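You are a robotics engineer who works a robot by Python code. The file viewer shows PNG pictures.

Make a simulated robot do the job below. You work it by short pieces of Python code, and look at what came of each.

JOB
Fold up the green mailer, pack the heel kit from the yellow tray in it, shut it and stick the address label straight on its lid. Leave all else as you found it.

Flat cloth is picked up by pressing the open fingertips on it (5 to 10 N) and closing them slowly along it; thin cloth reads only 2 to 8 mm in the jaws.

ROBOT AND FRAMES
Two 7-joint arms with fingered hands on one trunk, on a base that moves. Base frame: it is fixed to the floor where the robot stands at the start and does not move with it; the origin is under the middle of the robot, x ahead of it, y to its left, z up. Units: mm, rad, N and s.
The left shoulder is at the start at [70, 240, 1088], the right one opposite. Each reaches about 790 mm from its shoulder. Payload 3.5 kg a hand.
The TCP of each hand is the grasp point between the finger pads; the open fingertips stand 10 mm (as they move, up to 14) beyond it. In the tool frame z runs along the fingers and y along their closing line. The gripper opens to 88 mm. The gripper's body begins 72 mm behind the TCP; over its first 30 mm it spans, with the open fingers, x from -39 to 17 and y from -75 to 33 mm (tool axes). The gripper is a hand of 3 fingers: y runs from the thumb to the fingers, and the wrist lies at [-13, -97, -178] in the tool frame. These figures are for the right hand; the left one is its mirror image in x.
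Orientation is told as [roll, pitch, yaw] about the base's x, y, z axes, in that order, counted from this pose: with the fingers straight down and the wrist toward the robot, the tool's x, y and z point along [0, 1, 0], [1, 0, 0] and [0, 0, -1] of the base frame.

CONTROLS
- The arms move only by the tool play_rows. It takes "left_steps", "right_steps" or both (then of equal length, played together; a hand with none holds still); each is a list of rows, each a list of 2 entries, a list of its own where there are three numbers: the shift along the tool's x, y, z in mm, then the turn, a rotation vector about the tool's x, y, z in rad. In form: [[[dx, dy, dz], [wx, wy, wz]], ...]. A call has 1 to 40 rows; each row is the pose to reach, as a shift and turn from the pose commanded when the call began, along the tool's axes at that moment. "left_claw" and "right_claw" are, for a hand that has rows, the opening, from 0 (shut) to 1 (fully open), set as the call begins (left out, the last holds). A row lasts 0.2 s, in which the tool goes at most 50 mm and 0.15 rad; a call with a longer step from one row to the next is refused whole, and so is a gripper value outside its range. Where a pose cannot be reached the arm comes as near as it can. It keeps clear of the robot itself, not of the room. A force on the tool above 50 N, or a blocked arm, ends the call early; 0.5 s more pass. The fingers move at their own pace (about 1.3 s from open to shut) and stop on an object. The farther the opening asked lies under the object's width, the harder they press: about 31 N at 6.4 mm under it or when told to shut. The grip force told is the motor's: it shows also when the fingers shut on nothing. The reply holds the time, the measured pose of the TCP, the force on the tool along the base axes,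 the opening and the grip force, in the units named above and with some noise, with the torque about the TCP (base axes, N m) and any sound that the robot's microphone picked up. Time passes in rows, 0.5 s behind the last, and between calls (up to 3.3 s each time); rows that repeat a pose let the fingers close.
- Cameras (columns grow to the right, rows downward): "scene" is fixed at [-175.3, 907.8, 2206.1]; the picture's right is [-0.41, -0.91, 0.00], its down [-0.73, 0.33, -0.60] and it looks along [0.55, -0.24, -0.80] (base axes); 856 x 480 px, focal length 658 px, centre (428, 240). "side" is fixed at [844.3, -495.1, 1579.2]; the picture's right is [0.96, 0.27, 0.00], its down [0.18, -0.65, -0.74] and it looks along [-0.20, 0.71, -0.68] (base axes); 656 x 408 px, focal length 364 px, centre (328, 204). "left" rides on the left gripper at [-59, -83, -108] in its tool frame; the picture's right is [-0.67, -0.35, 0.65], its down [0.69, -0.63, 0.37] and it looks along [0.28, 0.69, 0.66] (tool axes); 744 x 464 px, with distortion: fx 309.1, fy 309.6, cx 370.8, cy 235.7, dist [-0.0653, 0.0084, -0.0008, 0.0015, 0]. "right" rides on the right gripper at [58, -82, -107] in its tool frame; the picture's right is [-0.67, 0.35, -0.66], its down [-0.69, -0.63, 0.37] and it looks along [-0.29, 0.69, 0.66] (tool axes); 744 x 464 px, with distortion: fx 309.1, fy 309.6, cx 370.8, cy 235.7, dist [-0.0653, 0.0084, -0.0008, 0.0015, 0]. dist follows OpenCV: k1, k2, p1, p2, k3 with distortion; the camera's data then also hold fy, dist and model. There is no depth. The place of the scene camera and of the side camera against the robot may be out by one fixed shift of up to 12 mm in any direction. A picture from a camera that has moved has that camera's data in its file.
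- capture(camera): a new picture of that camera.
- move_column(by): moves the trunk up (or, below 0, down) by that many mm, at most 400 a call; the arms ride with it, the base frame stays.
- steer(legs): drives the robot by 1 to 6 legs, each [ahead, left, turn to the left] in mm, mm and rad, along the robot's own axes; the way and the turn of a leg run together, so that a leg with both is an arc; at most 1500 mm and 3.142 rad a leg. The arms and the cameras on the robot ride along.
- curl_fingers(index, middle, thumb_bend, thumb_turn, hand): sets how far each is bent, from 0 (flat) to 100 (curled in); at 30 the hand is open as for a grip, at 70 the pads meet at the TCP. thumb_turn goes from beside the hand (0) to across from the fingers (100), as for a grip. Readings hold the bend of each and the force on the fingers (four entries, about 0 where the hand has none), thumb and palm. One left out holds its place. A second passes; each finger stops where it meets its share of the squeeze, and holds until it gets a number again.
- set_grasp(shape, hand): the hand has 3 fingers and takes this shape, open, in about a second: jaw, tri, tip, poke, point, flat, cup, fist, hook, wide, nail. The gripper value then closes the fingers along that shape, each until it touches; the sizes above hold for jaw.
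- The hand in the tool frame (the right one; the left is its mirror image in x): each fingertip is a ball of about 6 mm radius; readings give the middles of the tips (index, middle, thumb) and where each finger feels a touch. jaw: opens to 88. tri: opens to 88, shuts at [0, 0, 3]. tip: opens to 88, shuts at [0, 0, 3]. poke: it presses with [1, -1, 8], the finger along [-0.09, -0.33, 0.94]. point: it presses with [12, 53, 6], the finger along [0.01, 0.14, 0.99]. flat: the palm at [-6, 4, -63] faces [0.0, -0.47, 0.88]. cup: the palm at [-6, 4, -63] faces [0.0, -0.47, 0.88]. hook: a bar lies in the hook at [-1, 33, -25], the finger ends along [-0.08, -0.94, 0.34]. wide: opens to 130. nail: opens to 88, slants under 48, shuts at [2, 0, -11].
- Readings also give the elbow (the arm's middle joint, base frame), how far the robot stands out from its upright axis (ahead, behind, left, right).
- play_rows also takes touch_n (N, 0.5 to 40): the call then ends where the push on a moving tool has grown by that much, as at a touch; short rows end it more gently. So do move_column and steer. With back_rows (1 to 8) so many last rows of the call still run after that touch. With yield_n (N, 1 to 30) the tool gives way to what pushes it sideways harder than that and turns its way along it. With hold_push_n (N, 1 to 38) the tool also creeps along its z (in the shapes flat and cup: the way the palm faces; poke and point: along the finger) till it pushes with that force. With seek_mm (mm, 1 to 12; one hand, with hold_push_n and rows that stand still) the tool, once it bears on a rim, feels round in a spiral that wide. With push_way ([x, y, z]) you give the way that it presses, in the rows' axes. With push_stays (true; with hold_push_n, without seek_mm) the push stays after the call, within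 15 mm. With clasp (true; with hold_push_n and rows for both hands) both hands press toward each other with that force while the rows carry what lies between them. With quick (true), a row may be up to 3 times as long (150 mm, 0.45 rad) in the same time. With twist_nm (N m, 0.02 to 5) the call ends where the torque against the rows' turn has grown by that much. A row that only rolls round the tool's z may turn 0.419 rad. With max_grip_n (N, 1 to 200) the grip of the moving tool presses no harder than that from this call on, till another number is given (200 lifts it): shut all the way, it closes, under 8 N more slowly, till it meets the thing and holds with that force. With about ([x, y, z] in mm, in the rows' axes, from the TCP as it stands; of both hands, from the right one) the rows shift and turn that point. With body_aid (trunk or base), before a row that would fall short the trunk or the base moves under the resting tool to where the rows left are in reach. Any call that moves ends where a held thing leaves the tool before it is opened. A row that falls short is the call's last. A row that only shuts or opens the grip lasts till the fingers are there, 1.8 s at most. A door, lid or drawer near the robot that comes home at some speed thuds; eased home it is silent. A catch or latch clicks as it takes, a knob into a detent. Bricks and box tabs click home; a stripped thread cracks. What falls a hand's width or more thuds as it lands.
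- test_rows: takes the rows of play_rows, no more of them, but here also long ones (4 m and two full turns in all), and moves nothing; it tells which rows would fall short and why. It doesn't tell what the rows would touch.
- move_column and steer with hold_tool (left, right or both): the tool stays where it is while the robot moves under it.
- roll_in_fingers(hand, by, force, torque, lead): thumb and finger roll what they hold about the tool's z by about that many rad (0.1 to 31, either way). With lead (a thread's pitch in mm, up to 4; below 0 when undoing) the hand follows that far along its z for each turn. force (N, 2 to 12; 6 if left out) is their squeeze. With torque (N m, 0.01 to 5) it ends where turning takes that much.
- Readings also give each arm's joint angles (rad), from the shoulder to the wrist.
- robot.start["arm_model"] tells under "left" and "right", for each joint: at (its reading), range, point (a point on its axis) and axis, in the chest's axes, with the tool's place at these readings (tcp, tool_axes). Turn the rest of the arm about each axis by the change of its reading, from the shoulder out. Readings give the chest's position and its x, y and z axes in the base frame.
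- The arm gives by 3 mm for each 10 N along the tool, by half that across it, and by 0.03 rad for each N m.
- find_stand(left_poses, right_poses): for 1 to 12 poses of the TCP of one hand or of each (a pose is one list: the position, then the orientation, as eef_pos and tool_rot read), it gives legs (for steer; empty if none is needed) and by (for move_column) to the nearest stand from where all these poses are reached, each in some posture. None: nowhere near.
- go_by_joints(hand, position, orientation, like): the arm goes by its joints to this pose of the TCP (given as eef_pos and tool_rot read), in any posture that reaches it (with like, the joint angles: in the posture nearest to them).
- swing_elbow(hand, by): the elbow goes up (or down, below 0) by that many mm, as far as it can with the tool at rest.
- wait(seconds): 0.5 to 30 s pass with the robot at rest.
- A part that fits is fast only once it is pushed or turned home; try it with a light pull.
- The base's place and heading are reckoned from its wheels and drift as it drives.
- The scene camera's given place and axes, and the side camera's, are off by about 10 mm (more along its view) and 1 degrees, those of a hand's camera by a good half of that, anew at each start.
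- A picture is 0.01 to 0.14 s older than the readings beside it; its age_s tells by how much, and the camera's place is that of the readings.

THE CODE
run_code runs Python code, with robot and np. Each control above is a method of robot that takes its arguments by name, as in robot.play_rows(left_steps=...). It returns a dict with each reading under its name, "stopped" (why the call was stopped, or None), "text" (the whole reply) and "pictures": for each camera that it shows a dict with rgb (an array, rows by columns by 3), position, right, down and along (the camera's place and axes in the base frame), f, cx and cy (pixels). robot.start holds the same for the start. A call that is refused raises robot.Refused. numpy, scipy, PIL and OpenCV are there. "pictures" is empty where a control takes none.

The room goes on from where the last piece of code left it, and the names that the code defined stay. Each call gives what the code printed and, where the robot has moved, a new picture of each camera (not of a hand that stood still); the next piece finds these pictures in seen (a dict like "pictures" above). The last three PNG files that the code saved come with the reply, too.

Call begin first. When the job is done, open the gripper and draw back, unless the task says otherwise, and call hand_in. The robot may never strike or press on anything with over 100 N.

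Request:
begin()

```text
The code runs in /workdir/runs/start0.
clock: 0.0
left_eef_pos: [396.4, 398.0, 1075.5]
left_tool_rot: [0.0, 0.001, -0.002]
left_force: [0.3, -0.5, 0.3]
left_ft_torque: [-0.02, 0.0, -0.02]
left_opening: 87.7
left_grip_force: 0.0
left_shape: jaw
left_bend: [30.0, 30.0, 30.0, 97.0]
left_finger forces: [0.0, 0.0, 0.0, 0.0, 0.0, 0.1]
left_fingertips: [[-5.0, 49.3, 2.1], [9.3, 49.6, 2.4], [-1.0, -50.0, 1.2]]
left_joint angles: [-0.066, 1.581, 0.895, 2.159, 2.171, -1.869, 1.178]
left_elbow: [86.5, 542.0, 1110.1]
right_eef_pos: [405.2, -18.8, 1038.2]
right_tool_rot: [0.0, 0.002, 0.0]
right_force: [-0.6, -0.4, 0.4]
right_ft_torque: [-0.03, 0.03, -0.01]
right_opening: 87.4
right_grip_force: 0.1
right_shape: jaw
right_bend: [30.0, 30.0, 30.0, 97.0]
right_finger forces: [0.0, 0.0, 0.0, 0.0, 0.0, 0.1]
right_fingertips: [[4.6, 49.4, 2.4], [-9.5, 50.8, 3.0], [0.8, -48.6, 1.0]]
right_joint angles: [2.232, 0.871, -1.414, 2.239, -2.281, 1.836, -1.847]
right_elbow: [337.1, -312.3, 1269.7]
trunk travel left (down, up): [-175.0, 280.0]
robot x, y, heading: [2.1, -0.2, -0.005]
stands out: [468.0, 230.0, 608.0, 373.0]
chest position: [34.8, 1.1, 1095.4]
chest axes: [[0.9782, -0.0003, -0.2076], [0.0, 1.0, -0.0014], [0.2076, 0.0013, 0.9782]]
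at 0 s; pictures: scene, right, left, side
```

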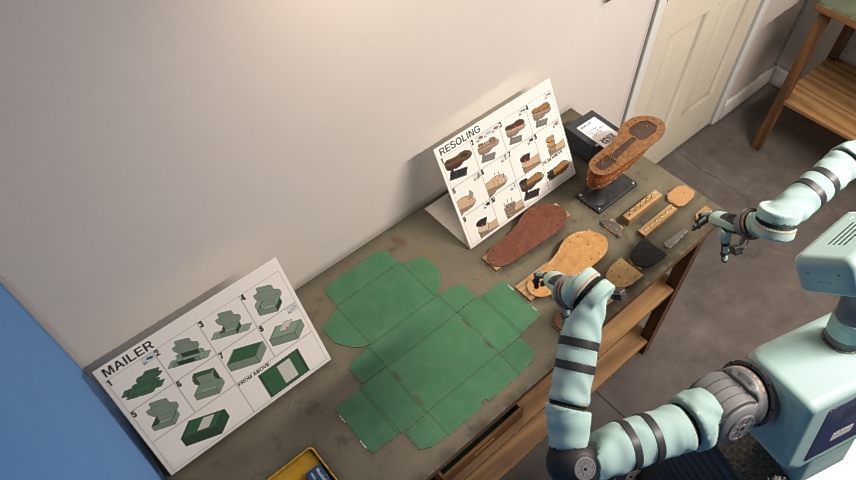

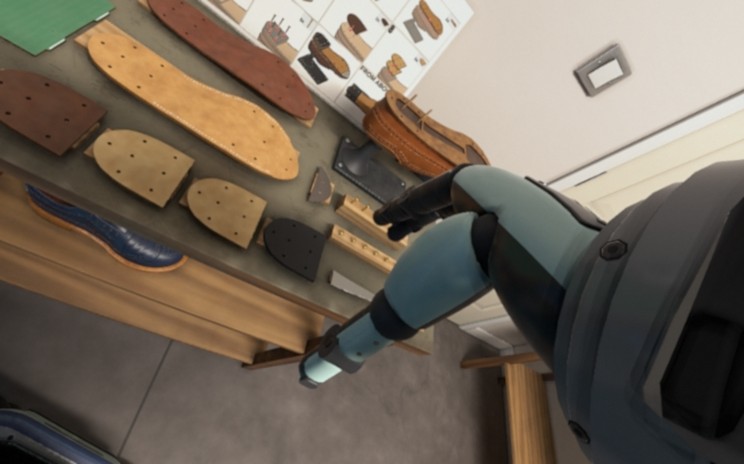

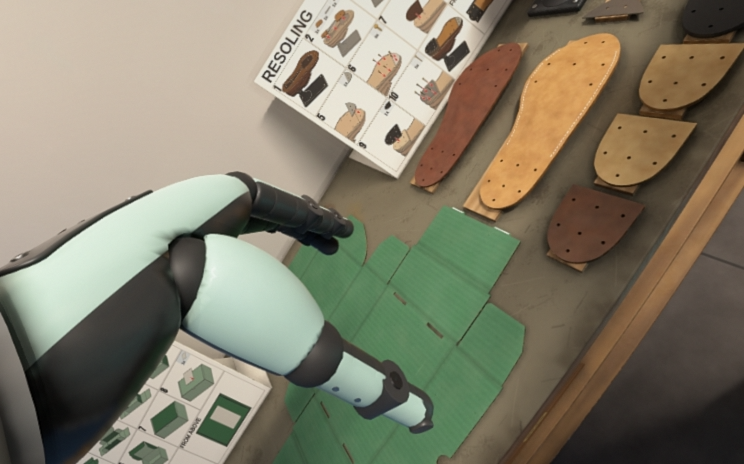

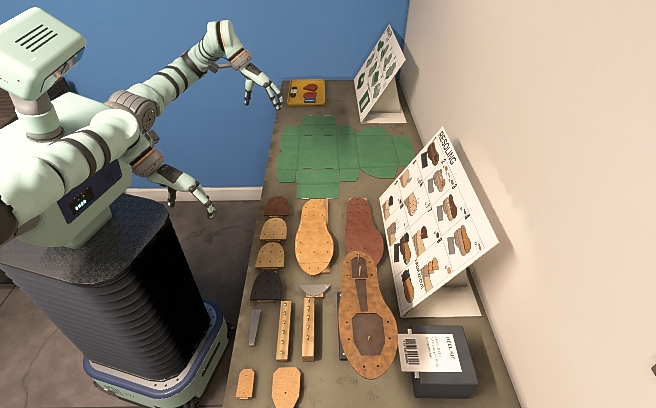

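```python
import numpy as np, cv2, json
from PIL import Image
print(robot.start.keys())
for k,v in robot.start['pictures'].items():
    print(k,{a:(b if a!='rgb' else b.shape) for a,b in v.items()})
print(robot.start['arm_model'])
def crop(img,box,s=4,name='c.png'):
    im=Image.fromarray(np.asarray(img).astype(np.uint8)).crop(box)
    im=im.resize((im.width*s,im.height*s),Image.LANCZOS); im.save(name); return im
P=robot.start['pictures']
crop(P['scene']['rgb'],(80,240,340,480),5,'a.png')
crop(P['scene']['rgb'],(300,230,560,480),5,'b.png')
crop(P['side']['rgb'],(250,20,450,220),5,'c.png')
print([m for m in dir(robot) if not m.startswith('_')])
```

```text
dict_keys(['stopped', 'text', 'clock', 'left_eef_pos', 'left_tool_rot', 'left_force', 'left_ft_torque', 'left_opening', 'left_grip_force', 'left_shape', 'left_bend', 'left_finger forces', 'left_fingertips', 'left_joint angles', 'left_elbow', 'right_eef_pos', 'right_tool_rot', 'right_force', 'right_ft_torque', 'right_opening', 'right_grip_force', 'right_shape', 'right_bend', 'right_finger forces', 'right_fingertips', 'right_joint angles', 'right_elbow', 'trunk travel left (down, up)', 'robot x, y, heading', 'stands out', 'chest position', 'chest axes', 'pictures', 'arm_model'])
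scene {'position': array([-175.3,  907.8, 2206.1]), 'right': array([-0.4057, -0.914 ,  0.    ]), 'down': array([-0.7334,  0.3256, -0.5968]), 'along': array([ 0.5455, -0.2421, -0.8024]), 'f': 658.1, 'cx': 428.0, 'cy': 240.0, 'age_s': 0.086, 'rgb': (480, 856, 3)}
right {'position': array([ 322.7,   39.7, 1147.5]), 'right': array([ 0.3496, -0.6694,  0.6555]), 'down': array([-0.629 , -0.6863, -0.3653]), 'along': array([ 0.6943, -0.2845, -0.661 ]), 'f': 309.1, 'cx': 370.8, 'cy': 235.7, 'fy': 309.6, 'dist': array([-0.0653,  0.0084, -0.0008,  0.0015,  0.    ]), 'model': 'radial', 'age_s': 0.03, 'rgb': (464, 744, 3)}
left {'position': array([ 313.3,  339.1, 1183.8]), 'right': array([-0.3482, -0.6718, -0.6537]), 'down': array([-0.6311,  0.6836, -0.3664]), 'along': array([ 0.693 ,  0.285 , -0.6622]), 'f': 309.1, 'cx': 370.8, 'cy': 235.7, 'fy': 309.6, 'dist': array([-0.0653,  0.0084, -0.0008,  0.0015,  0.    ]), 'model': 'radial', 'age_s': 0.02, 'rgb': (464, 744, 3)}
side {'position': array([ 844.3, -495.1, 1579.2]), 'right': array([0.9619, 0.2736, 0.    ]), 'down': array([ 0.1849, -0.6502, -0.7369]), 'along': array([-0.2016,  0.7088, -0.676 ]), 'f': 363.5, 'cx': 328.0, 'cy': 204.0, 'age_s': 0.071, 'rgb': (408, 656, 3)}
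{'left': {'at': [-0.06597, 1.58057, 0.89535, 2.15897, 2.17102, -1.8689, 1.17775], 'range': [[-1.15192, 2.96706], [-0.40143, 2.56563], [-2.56563, 2.56563], [0.03491, 2.51327], [-2.86234, 2.86234], [-2.86234, 2.86234], [-3.00197, 3.00197]], 'point': [[36.7, 171.5, 1.0], [35.3, 238.9, 1.1], [33.6, 329.2, 2.1], [48.9, 540.1, 26.0], [111.3, 513.7, 94.0], [221.9, 406.6, 212.6], [263.5, 406.6, 176.6]], 'axis': [[0.0011, -0.9549, -0.2968], [0.998, 0.0199, -0.0602], [0.0192, -0.9997, -0.0117], [0.7411, 0.0221, -0.671], [-0.569, 0.5512, -0.6102], [-0.9017, -0.3311, -0.2779], [-0.7559, -0.0014, 0.6546]], 'slides': [False, False, False, False, False, False, False], 'tcp': [353.9, 394.2, 59.1], 'tool_axes': [[0.0, 1.0, 0.002], [0.9778, -0.0004, 0.2098], [0.2098, 0.002, -0.9778]]}, 'right': {'at': [2.23315, 0.87127, -1.41441, 2.23838, -2.28167, 1.83521, -1.84708], 'range': [[-1.15192, 2.96706], [-0.40143, 2.56563], [-2.56563, 2.56563], [0.03491, 2.51327], [-2.86234, 2.86234], [-2.86234, 2.86234], [-3.00197, 3.00197]], 'point': [[36.8, -174.5, 0.5], [52.4, -232.4, 31.2], [112.2, -265.3, 90.4], [261.0, -315.4, 233.9], [267.7, -219.8, 228.5], [237.6, -34.4, 178.3], [279.1, -34.3, 142.3]], 'axis': [[-0.0006, -0.9557, 0.2942], [0.6171, -0.2319, -0.7519], [0.6617, -0.3643, 0.6554], [-0.6759, 0.0885, 0.7316], [-0.1548, 0.9536, -0.2584], [-0.1683, 0.238, -0.9566], [0.7554, 0.0019, -0.6553]], 'slides': [False, False, False, False, False, False, False], 'tcp': [369.5, -21.4, 24.7], 'tool_axes': [[-0.0008, 1.0, 0.002], [0.9779, 0.0003, 0.2089], [0.2089, 0.0021, -0.9779]]}}
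['Refused', 'start']
at 0 s; pictures: a.png, b.png, c.png
```

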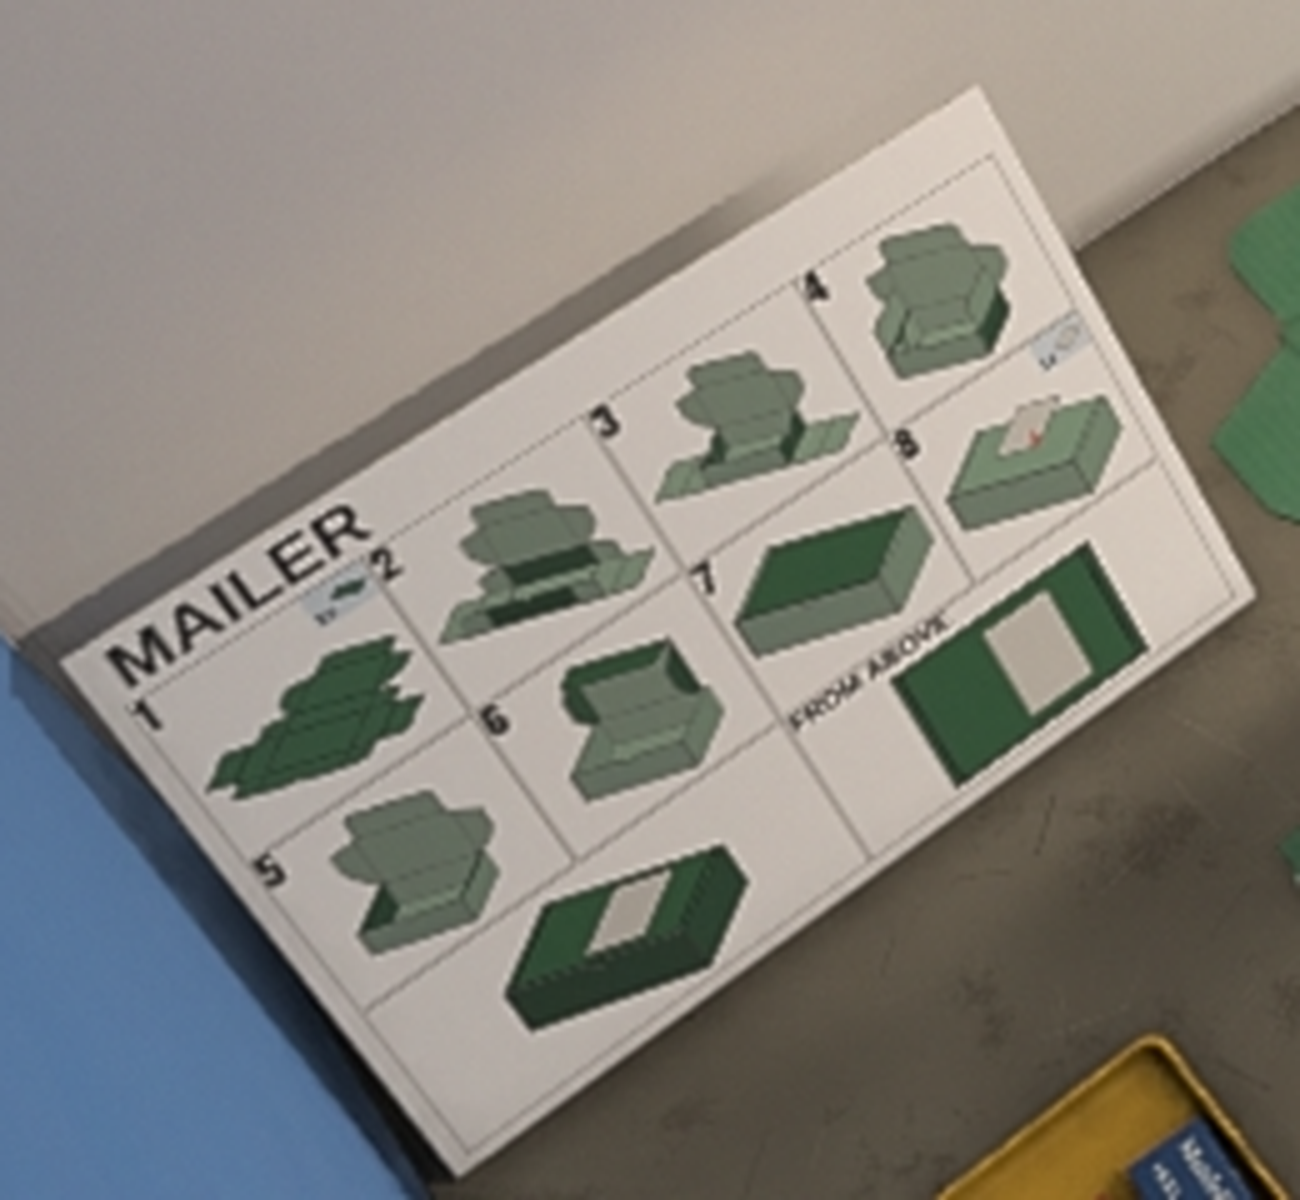

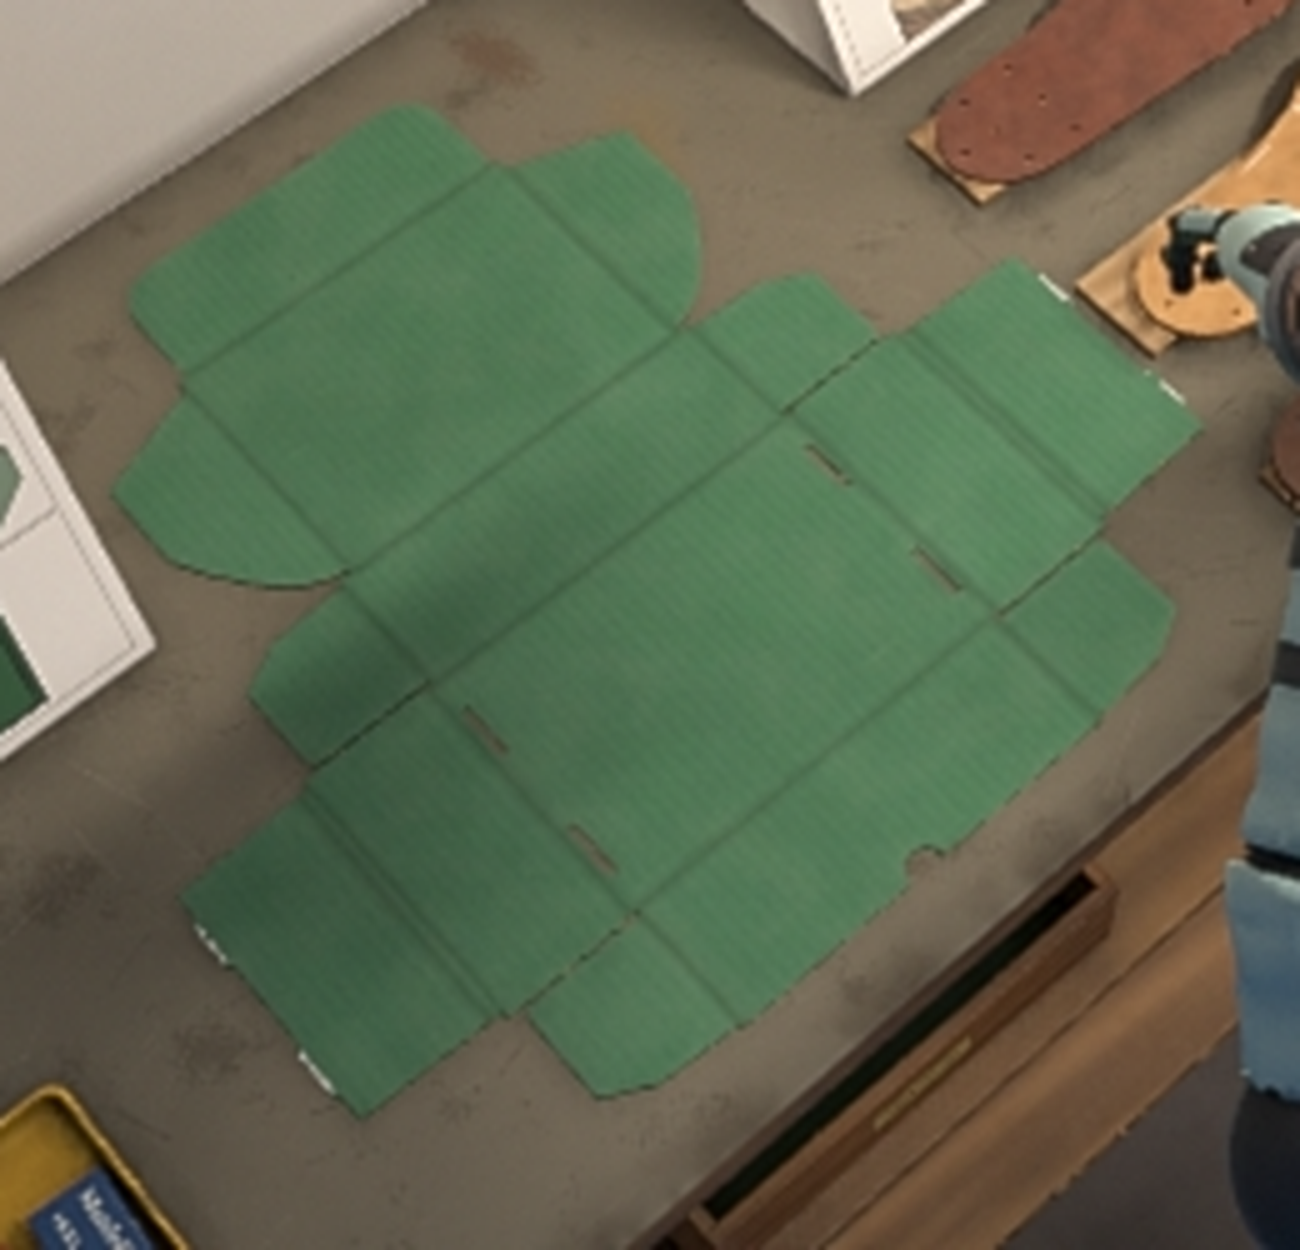

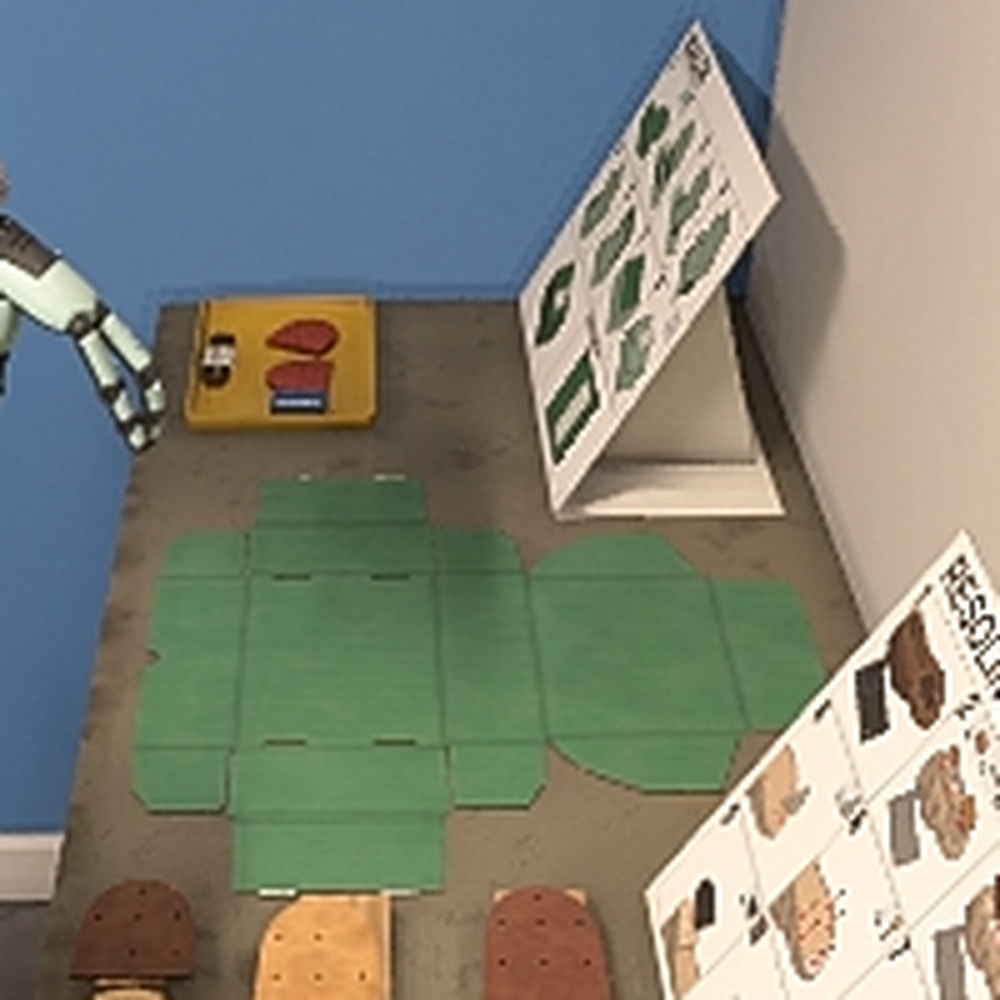

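```python
from scipy.spatial.transform import Rotation as Rot
np.set_printoptions(precision=1,suppress=True,linewidth=160)
def ray(c,u,v):
    if 'dist' in c and c.get('dist') is not None:
        K=np.array([[c['f'],0,c['cx']],[0,c.get('fy',c['f']),c['cy']],[0,0,1]])
        p=cv2.undistortPointsIter(np.array([[[u,v]]],float),K,np.array(c['dist'],float),None,None,(cv2.TERM_CRITERIA_COUNT|cv2.TERM_CRITERIA_EPS,50,1e-9))[0,0]
    else:
        p=np.array([(u-c['cx'])/c['f'],(v-c['cy'])/c['f']])
    d=np.array(c['right'])*p[0]+np.array(c['down'])*p[1]+np.array(c['along'])
    return np.array(c['position'],float),d/np.linalg.norm(d)
def onz(c,u,v,z):
    o,d=ray(c,u,v); return o+d*(z-o[2])/d[2]
def onplane(c,u,v,p0,n):
    o,d=ray(c,u,v); n=np.array(n,float); return o+d*((np.array(p0)-o)@n)/(d@n)
def tri(*obs):
    A=np.zeros((3,3));b=np.zeros(3);L=[]
    for c,u,v in obs:
        o,d=ray(c,u,v);M=np.eye(3)-np.outer(d,d);A+=M;b+=M@o;L.append((o,M))
    p=np.linalg.solve(A,b)
    return p,np.array([np.linalg.norm(M@(p-o)) for o,M in L])
def proj(c,P):
    P=np.atleast_2d(np.array(P,float))-np.array(c['position'])
    x=P@np.array(c['right']);y=P@np.array(c['down']);z=P@np.array(c['along'])
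    x=x/z;y=y/z
    if 'dist' in c and c.get('dist') is not None:
        k1,k2,p1,p2,k3=c['dist'];r2=x*x+y*y;f=1+k1*r2+k2*r2*r2+k3*r2**3
        x,y=x*f+2*p1*x*y+p2*(r2+2*x*x),y*f+p1*(r2+2*y*y)+2*p2*x*y
    return np.stack([x*c['f']+c['cx'],y*c.get('fy',c['f'])+c['cy']],1)
S0=P['scene'];D0=P['side'];L0=P['left'];R0=P['right']
def sc(x,y): return (S0,300+x/5-0.5,230+y/5-0.5)
def sd(x,y): return (D0,250+x/5-0.5,20+y/5-0.5)
pts={'baseFL':(sc(636,912),sd(248,577)),'baseFR':(sc(998,617),sd(236,747)),'baseBL':(sc(430,684),sd(436,573)),'baseBR':(sc(787,411),sd(446,744)),
'hingeL':(sc(347,573),sd(530,573)),'hingeR':(sc(686,327),sd(548,738)),'lidL':(sc(185,385),sd(709,578)),'lidR':(sc(497,165),sd(746,732)),
'innerRF':(sc(1203,428),sd(233,889)),'innerRB':(sc(1015,258),sd(443,890)),'innerLF':(sc(365,1117),sd(261,481)),'innerLB':(sc(182,900),sd(423,480))}
for k,v in pts.items(): print(k,*tri(*v))
crop(L0['rgb'],(250,180,560,464),4,'a.png')
crop(D0['rgb'],(380,300,500,408),8,'b.png')
crop(S0['rgb'],(540,90,640,180),10,'c.png')
```

```text
baseFL [367.9 686.5 787.4] [19.3 19.3]
baseFR [433.1 469.7 786.9] [20.4 20.4]
baseBL [512.3 729.4 787.8] [21.1 21.1]
baseBR [577.8 511.6 787.4] [20.7 20.7]
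hingeL [584.7 744.6 789.4] [23.2 23.2]
hingeR [645.5 536.9 786.9] [22.3 22.3]
lidL [722.6 780.2 784.4] [25.5 25.5]
lidR [780.9 584.4 784.1] [23.2 23.2]
innerRF [482.9 327.3 785.1] [18.7 18.7]
innerRB [614.4 363.8 782.9] [20.6 20.6]
innerLF [329.6 831.6 790.4] [19.2 19.2]
innerLB [461.  872.2 786.8] [22.9 22.9]
at 0 s; pictures: a.png, b.png, c.png
```

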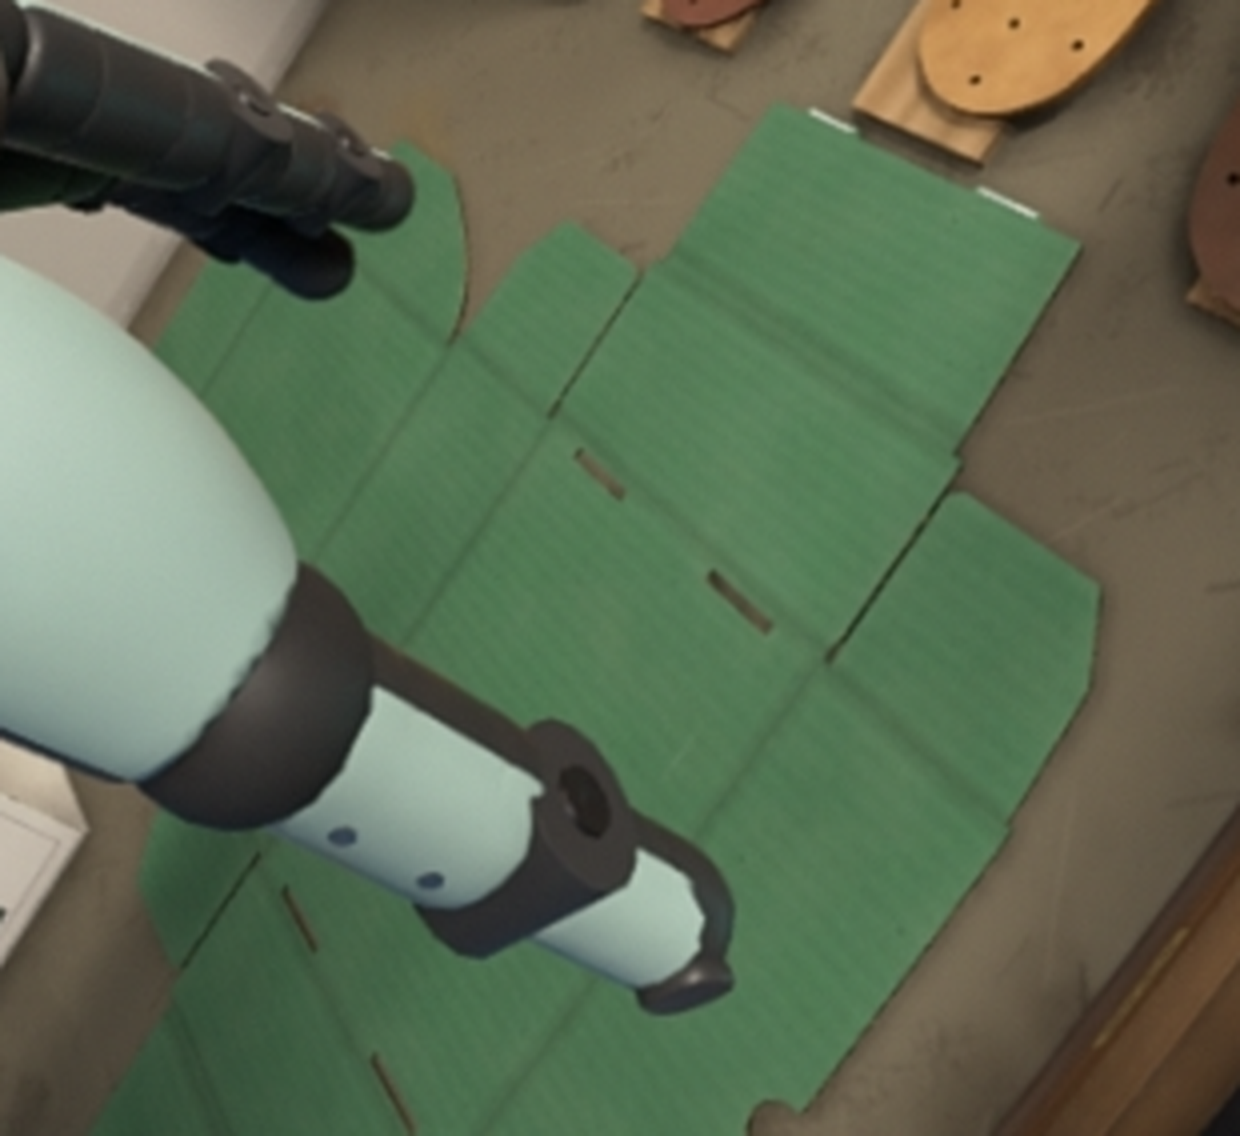

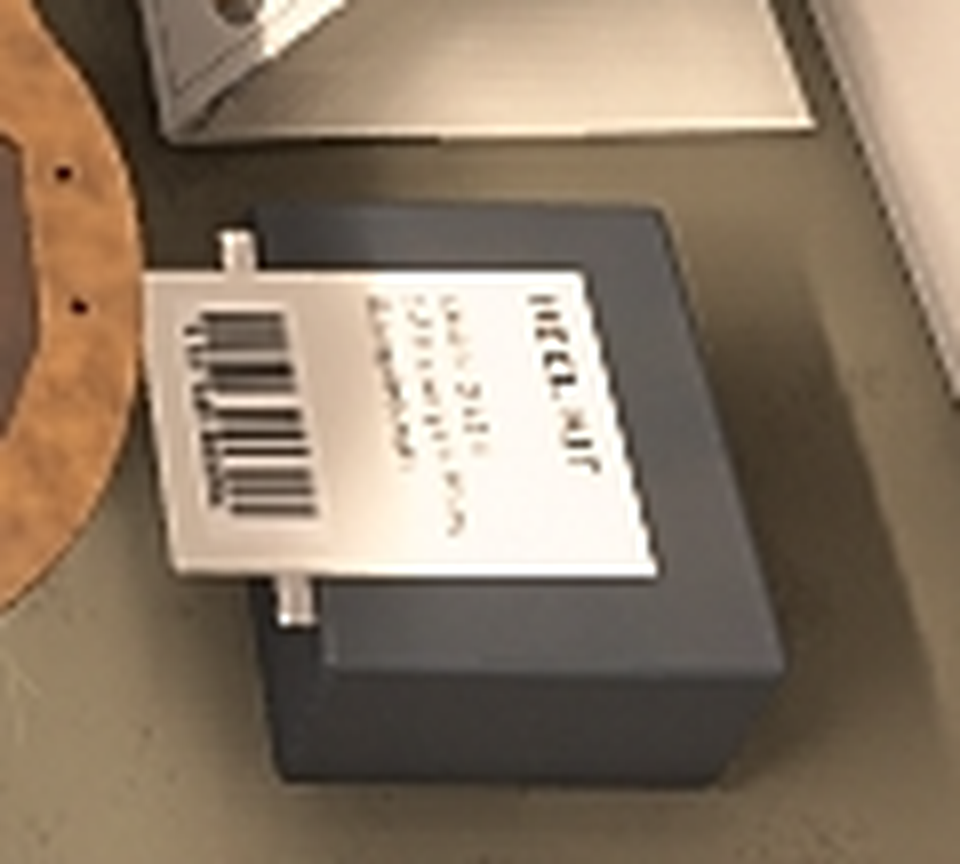

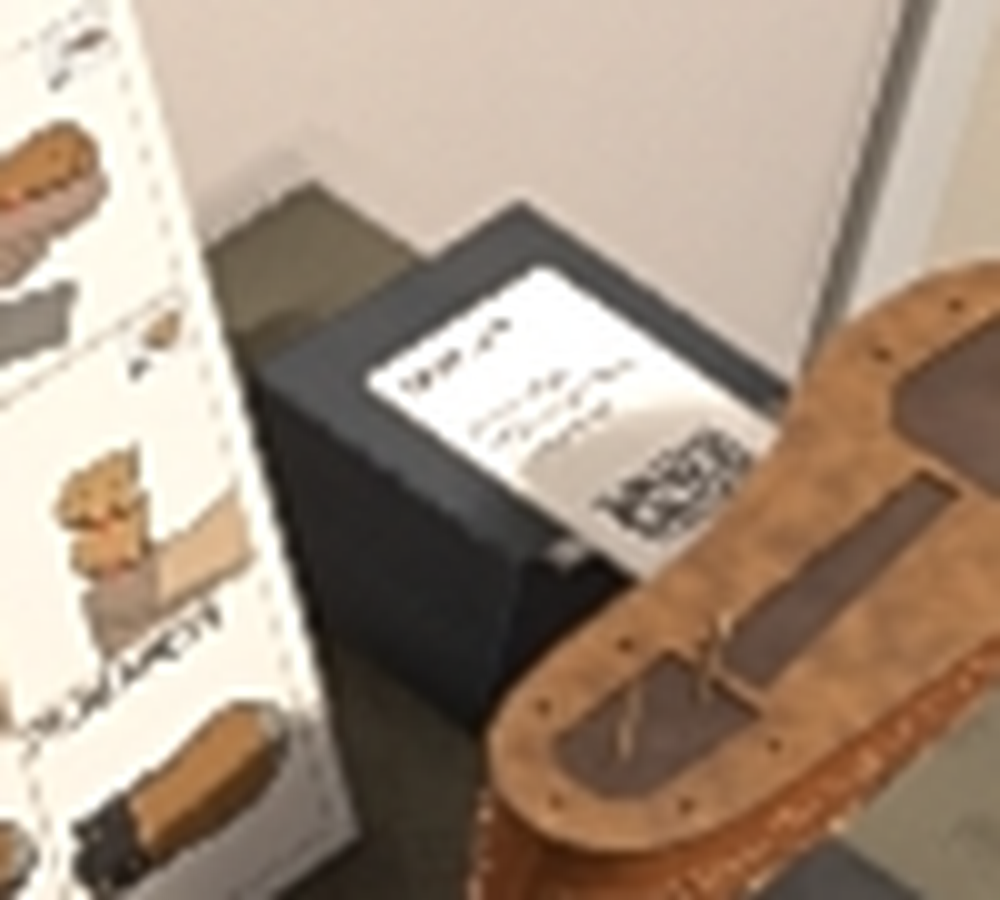

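```python
def lf(x,y): return (L0,250+x/4-0.5,180+y/4-0.5)
lp={'baseFR':lf(829,662),'baseBR':lf(552,416),'hingeR':lf(452,343),'innerRF':lf(1082,243),'innerRB':lf(778,102),'baseBL':lf(259,853)}
for k in lp:
    print(k,tri(lp[k],pts[k][0]),tri(lp[k],pts[k][1]))
for z in (770,780,790,800):
    print(z,[onz(*lp[k],z)[:2] for k in lp])
th=0.285
def toB(p):
    p=np.array(p,float);c,s=np.cos(th),np.sin(th)
    return np.array([c*p[0]+s*p[1],-s*p[0]+c*p[1],*p[2:]])
for n,(c,u,v) in {'benchFL':(D0,282,80),'benchBL':(D0,400,80),'benchF':(D0,226,400),'benchFRs':(S0,722,210),'benchBR':(S0,571,108),'benchFs':(S0,430,478),'benchBs':(S0,300,287),'trayFR':(D0,288,105),'trayBR':(D0,325,105),'trayFL':(D0,291,80),'card':(D0,361,123),'cardB':(D0,406,123),'card_s':(S0,331,359),'card_s2':(S0,172,475),'res':(S0,471,249),'disp':(D0,415,397)}.items():
    print(n,toB(onz(c,u,v,787)))
for k,v in pts.items(): print(k,toB(tri(*v)[0]))
crop(D0['rgb'],(0,180,330,408),4,'a.png')
crop(S0['rgb'],(400,200,856,480),3,'b.png')
```

```text
baseFR (array([430.6, 465.9, 807.9]), array([23.2, 23.2])) (array([456.1, 470.8, 800.6]), array([2.4, 2.4]))
baseBR (array([559.2, 506.9, 828.2]), array([21.5, 21.5])) (array([599.6, 513.7, 804. ]), array([4.3, 4.3]))
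hingeR (array([619.1, 531.3, 832.2]), array([20.9, 20.9])) (array([667.3, 540.6, 804.1]), array([4.4, 4.4]))
innerRF (array([468.8, 331.4, 834.4]), array([23.4, 23.4])) (array([507.6, 324.1, 803.8]), array([3.7, 3.7]))
innerRB (array([573.2, 371.6, 856.2]), array([19.3, 19.3])) (array([637.4, 364.1, 802.1]), array([4.7, 4.7]))
baseBL (array([506.1, 720.9, 811.5]), array([23.6, 23.6])) (array([534. , 730.4, 804.9]), array([4.3, 4.3]))
770 [array([469.6, 483.3]), array([629.6, 533.5]), array([704.2, 563.4]), array([528.4, 325.2]), array([669.9, 369.5]), array([557.9, 772.9])]
780 [array([465.9, 479.8]), array([622. , 528.8]), array([694.8, 558. ]), array([523.2, 325.5]), array([661.3, 368.8]), array([551.9, 762.4])]
790 [array([462.1, 476.3]), array([614.3, 524.1]), array([685.3, 552.5]), array([518. , 325.9]), array([652.7, 368.1]), array([546., 752.])]
800 [array([458.3, 472.9]), array([606.7, 519.4]), array([675.9, 547.1]), array([512.8, 326.2]), array([644. , 367.3]), array([540.1, 741.5])]
benchFL [ 449.2 1094.3  787. ]
benchBL [1054.9 1089.6  787. ]
benchF [ 466.1 -436.   787. ]
benchFRs [ 443.3 -453.   787. ]
benchBR [ 997.  -442.2  787. ]
benchFs [410.4 641.1 787. ]
benchBs [989.5 584.2 787. ]
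trayFR [499.8 824.  787. ]
trayBR [669.4 822.6 787. ]
trayFL [ 495.4 1094.   787. ]
card [822.4 660.2 787. ]
cardB [1014.1  658.6  787. ]
card_s [772.9 640.7 787. ]
card_s2 [ 769.2 1055.1  787. ]
res [795.8 170.3 787. ]
disp [ 850.9 -433.3  787. ]
baseFL [546.  555.4 787.4]
baseFR [547.7 329.  786.9]
baseBL [696.7 555.9 787.8]
baseBR [698.3 328.5 787.4]
hingeL [770.5 550.2 789.4]
hingeR [770.4 333.7 786.9]
lidL [912.8 545.6 784.4]
lidR [913.7 341.3 784.1]
innerRF [555.5 178.4 785.1]
innerRB [691.9 176.4 782.9]
innerLF [550.1 705.4 790.4]
innerLB [687.6 707.4 786.8]
at 0 s; pictures: a.png, b.png
```

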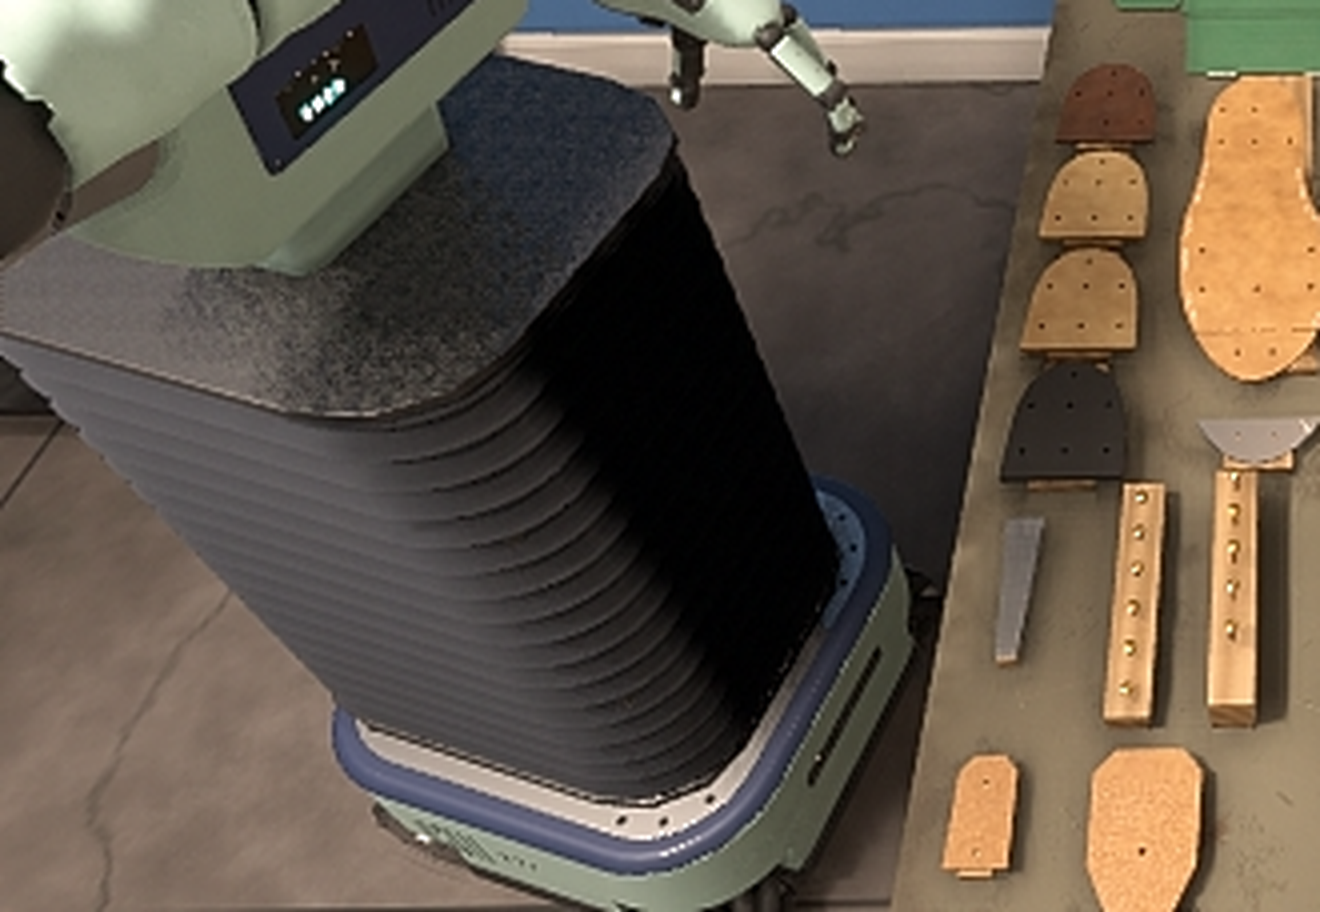

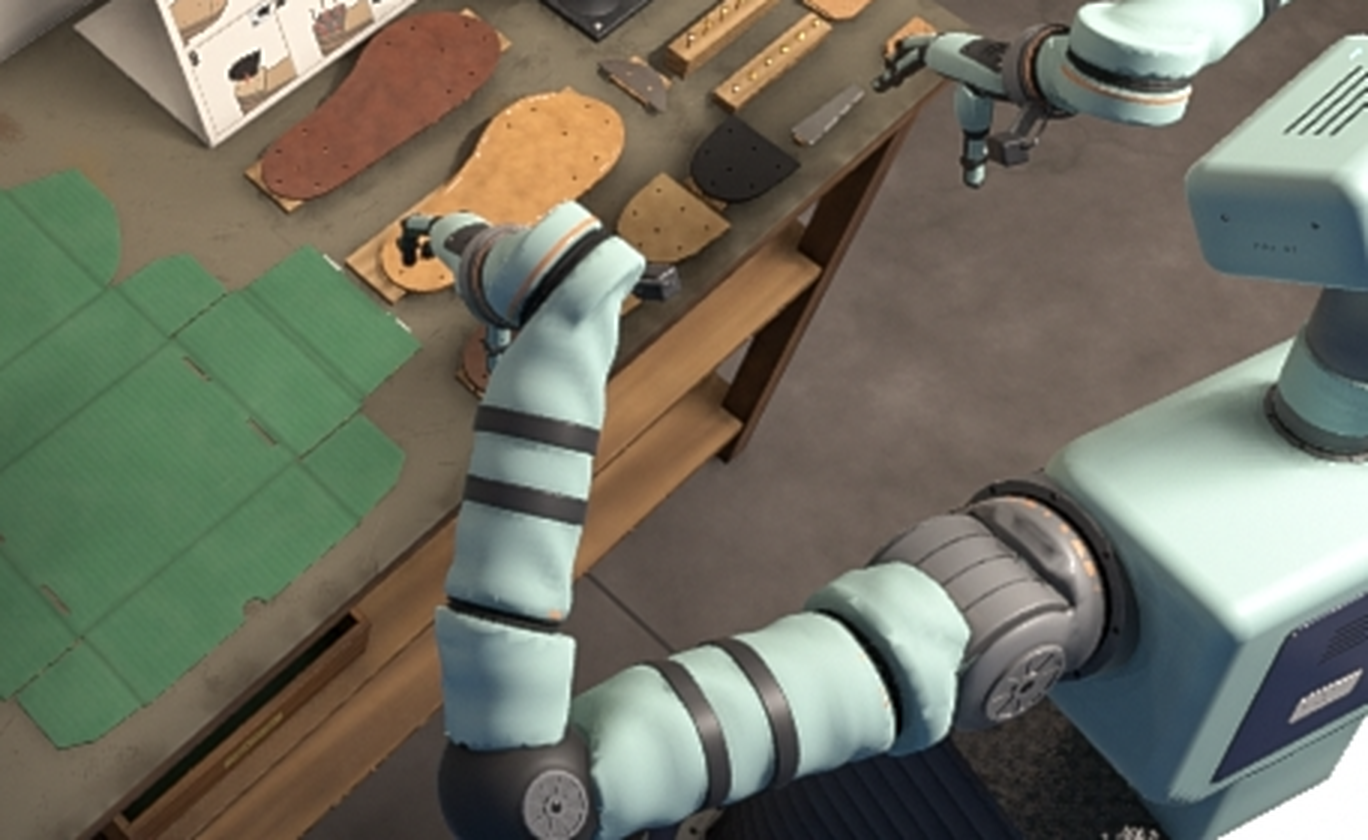

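```python
import time
r=robot.steer(legs=[[0,0,0.285],[60,390,0]])
print(r['text'])
```

```text
clock: 3.3
left_eef_pos: [214.1, 887.3, 1074.8]
left_tool_rot: [-0.005, 0.002, 0.286]
left_force: [-0.5, 0.1, -0.2]
left_ft_torque: [0.01, -0.03, -0.01]
left_opening: 87.7
left_grip_force: 0.1
left_shape: jaw
left_bend: [30.0, 30.0, 30.0, 97.0]
left_finger forces: [0.1, 0.0, 0.0, 0.1, 0.1, 0.0]
left_fingertips: [[-5.0, 49.3, 2.1], [9.3, 49.6, 2.4], [-1.0, -50.0, 1.2]]
left_joint angles: [-0.066, 1.588, 0.895, 2.162, 2.175, -1.868, 1.185]
left_elbow: [-122.2, 937.1, 1109.5]
right_eef_pos: [338.0, 490.0, 1039.8]
right_tool_rot: [-0.002, 0.001, 0.284]
right_force: [0.1, 0.6, 0.3]
right_ft_torque: [-0.01, 0.0, 0.01]
right_opening: 87.5
right_grip_force: 0.0
right_shape: jaw
right_bend: [30.0, 30.0, 30.0, 97.0]
right_finger forces: [0.0, 0.1, 0.1, 0.0, 0.0, 0.1]
right_fingertips: [[4.6, 49.4, 2.4], [-9.5, 50.8, 3.0], [0.8, -48.6, 1.0]]
right_joint angles: [2.232, 0.88, -1.414, 2.244, -2.281, 1.834, -1.848]
right_elbow: [357.5, 184.8, 1270.2]
trunk travel left (down, up): [-175.0, 280.0]
robot x, y, heading: [-55.6, 390.4, 0.283]
stands out: [468.0, 264.0, 612.0, 371.0]
chest position: [-22.4, 408.6, 1095.0]
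chest axes: [[0.939, 0.2738, -0.2079], [-0.2811, 0.9597, -0.0056], [0.198, 0.0637, 0.9781]]
at 3 s; pictures: scene, right, left, side
```

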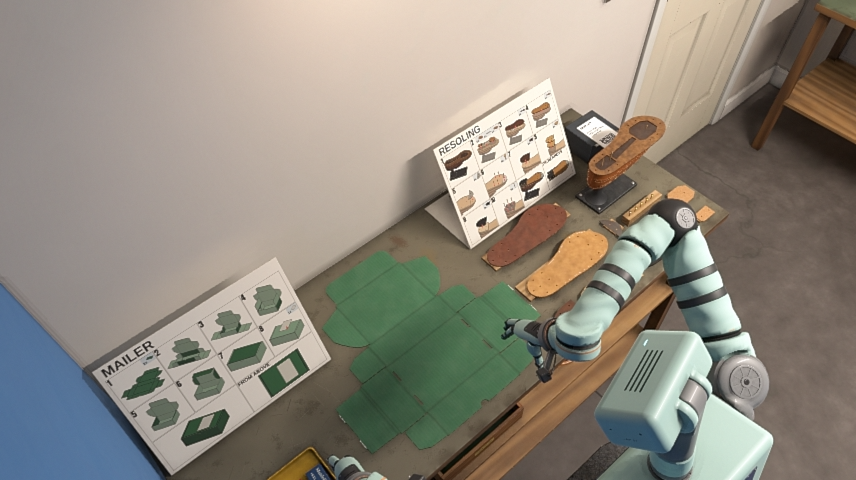

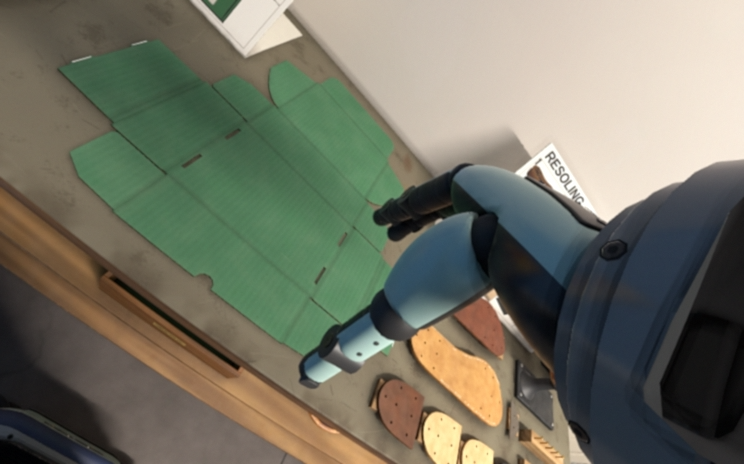

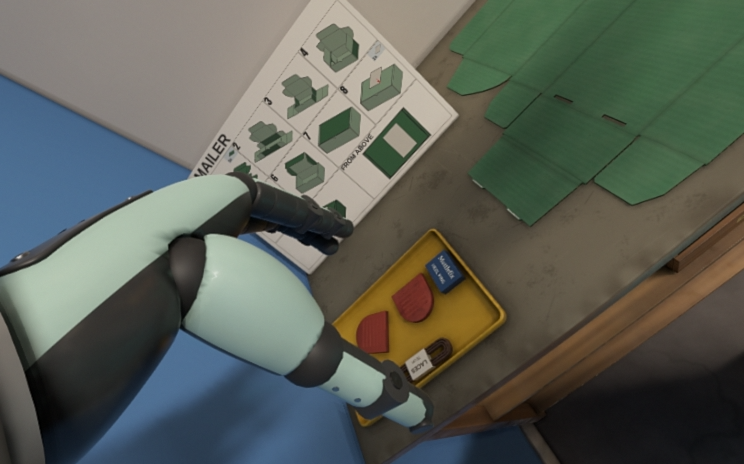

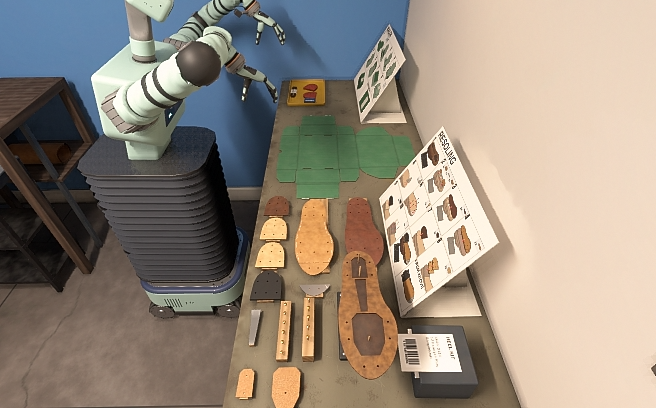

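```python
th=0.283
RB=Rot.from_euler('z',th).as_matrix()   # bench frame -> base frame
R0m=np.array([[0,1,0],[1,0,0],[0,0,-1]],float).T
def camB(c):
    c=dict(c)
    for k in ('position','right','down','along'): c[k]=RB.T@np.array(c[k],float)
    return c
last=r
def upd(r):
    global last
    last=r; return r
def meas(h,r=None):
    r=r or last
    p=RB.T@np.array(r[h+'_eef_pos'],float)
    R=RB.T@Rot.from_euler('xyz',r[h+'_tool_rot']).as_matrix()@R0m
    return p,R
def ori(roll=0,pitch=0,yaw=0):
    return Rot.from_euler('xyz',[roll,pitch,yaw],degrees=True).as_matrix()@R0m
def rpy(R): return Rot.from_matrix(R@R0m.T).as_euler('xyz',degrees=True)
def basepose(p,R): return list(map(float,RB@np.array(p,float))),list(map(float,Rot.from_matrix(RB@R@R0m.T).as_euler('xyz')))
cmd={h:meas(h) for h in ('left','right')}
def st(r=None,hands=('left','right')):
    r=r or last
    print('t=%.1f stopped=%s'%(r['clock'],r['stopped']), 'robotB',toB2(r['robot x, y, heading']),'out',r['stands out'],'trunk',r['trunk travel left (down, up)'])
    for h in hands:
        if h+'_eef_pos' not in r: continue
        p,R=meas(h,r)
        print(' ',h,'p',p,'rpy',rpy(R),'F',RB.T@np.array(r[h+'_force']),'open',r[h+'_opening'],'gf',r[h+'_grip_force'],'ff',r.get(h+'_finger forces'),'elb',RB.T@np.array(r[h+'_elbow']))
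    known=('clock','left_','right_','trunk travel','robot x','stands out','chest ')
    for l in r['text'].split('\n'):
        if not l.startswith(known): print('  >>',l)
def toB2(a): 
    p=RB.T@np.array([a[0],a[1],0]); return np.array([p[0],p[1],np.degrees(a[2]-th)])
def interp(p0,R0,p1,R1,step=30,astep=0.12,n=None):
    p0=np.array(p0,float);p1=np.array(p1,float)
    w=Rot.from_matrix(R0.T@R1).as_rotvec()
    if n is None: n=int(max(1,np.ceil(np.linalg.norm(p1-p0)/step),np.ceil(np.linalg.norm(w)/astep)))
    return [(p0+(p1-p0)*i/n,R0@Rot.from_rotvec(w*i/n).as_matrix()) for i in range(1,n+1)]
def torows(h,poses):
    p0,R0=cmd[h]
    return [[list(map(float,R0.T@(np.array(p,float)-p0))),list(map(float,Rot.from_matrix(R0.T@R).as_rotvec()))] for p,R in poses]
def path(h,wps,step=30,astep=0.12):
    p,R=cmd[h];out=[]
    for w in wps:
        if isinstance(w,tuple): p1,R1=w
        else: p1,R1=w,None
        if R1 is None:R1=R
        if p1 is None:p1=p
        out+=interp(p,R,p1,R1,step,astep);p,R=np.array(p1,float),R1
    return out
def play(left=None,right=None,quiet=False,**kw):
    d={k:v for k,v in (('left',left),('right',right)) if v}
    n=max(len(v) for v in d.values())
    d={k:list(v)+[v[-1]]*(n-len(v)) for k,v in d.items()}
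    for i in range(0,n,40):
        a={k+'_steps':torows(k,v[i:i+40]) for k,v in d.items()}
        r=upd(robot.play_rows(**a,**kw))
        for k,v in d.items():
            tgt=v[i:i+40][-1]
            pm,Rm=meas(k)
            if r['stopped'] or 'hold_push_n' in kw or 'yield_n' in kw or np.linalg.norm(pm-tgt[0])>8: cmd[k]=(pm,Rm)
            else: cmd[k]=(np.array(tgt[0],float),tgt[1])
        if r['stopped']: break
    if not quiet: st(r,hands=list(d))
    return r
def go(h,*wps,step=30,astep=0.12,claw=None,hold=0,**kw):
    ps=path(h,wps,step,astep); ps=ps+[ps[-1]]*hold
    if claw is not None: kw[h+'_claw']=claw
    return play(**{h:ps},**kw)
def test(h,*wps):
    r=robot.test_rows(**{h+'_steps':torows(h,wps)})
    print(r['text'] if isinstance(r,dict) else r)
def sync(*hs):
    for h in hs or ('left','right'): cmd[h]=meas(h)
def cap(n):
    r=robot.capture(camera=n)
    return camB(r['pictures'][n])
st()
C={k:camB(v) for k,v in seen.items()}
crop(C['left']['rgb'],(320,210,530,440),5,'a.png')
crop(C['left']['rgb'],(180,0,480,280),4,'b.png')
crop(C['right']['rgb'],(40,20,420,380),3,'c.png')
```

```text
t=3.3 stopped=None robotB [ 55.6 390.4   0. ] out [468.0, 264.0, 612.0, 371.0] trunk [-175.0, 280.0]
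  left p [ 453.4  792.2 1074.8] rpy [-0.3  0.1  0.2] F [-0.5  0.2 -0.2] open 87.7 gf 0.1 ff [0.1, 0.0, 0.0, 0.1, 0.1, 0.0] elb [ 144.3  933.9 1109.5]
  right p [ 461.4  376.1 1039.8] rpy [-0.1  0.1  0.1] F [0.3 0.5 0.3] open 87.5 gf 0.0 ff [0.0, 0.1, 0.1, 0.0, 0.0, 0.1] elb [ 394.9   77.6 1270.2]
at 3 s; pictures: a.png, b.png, c.png
```

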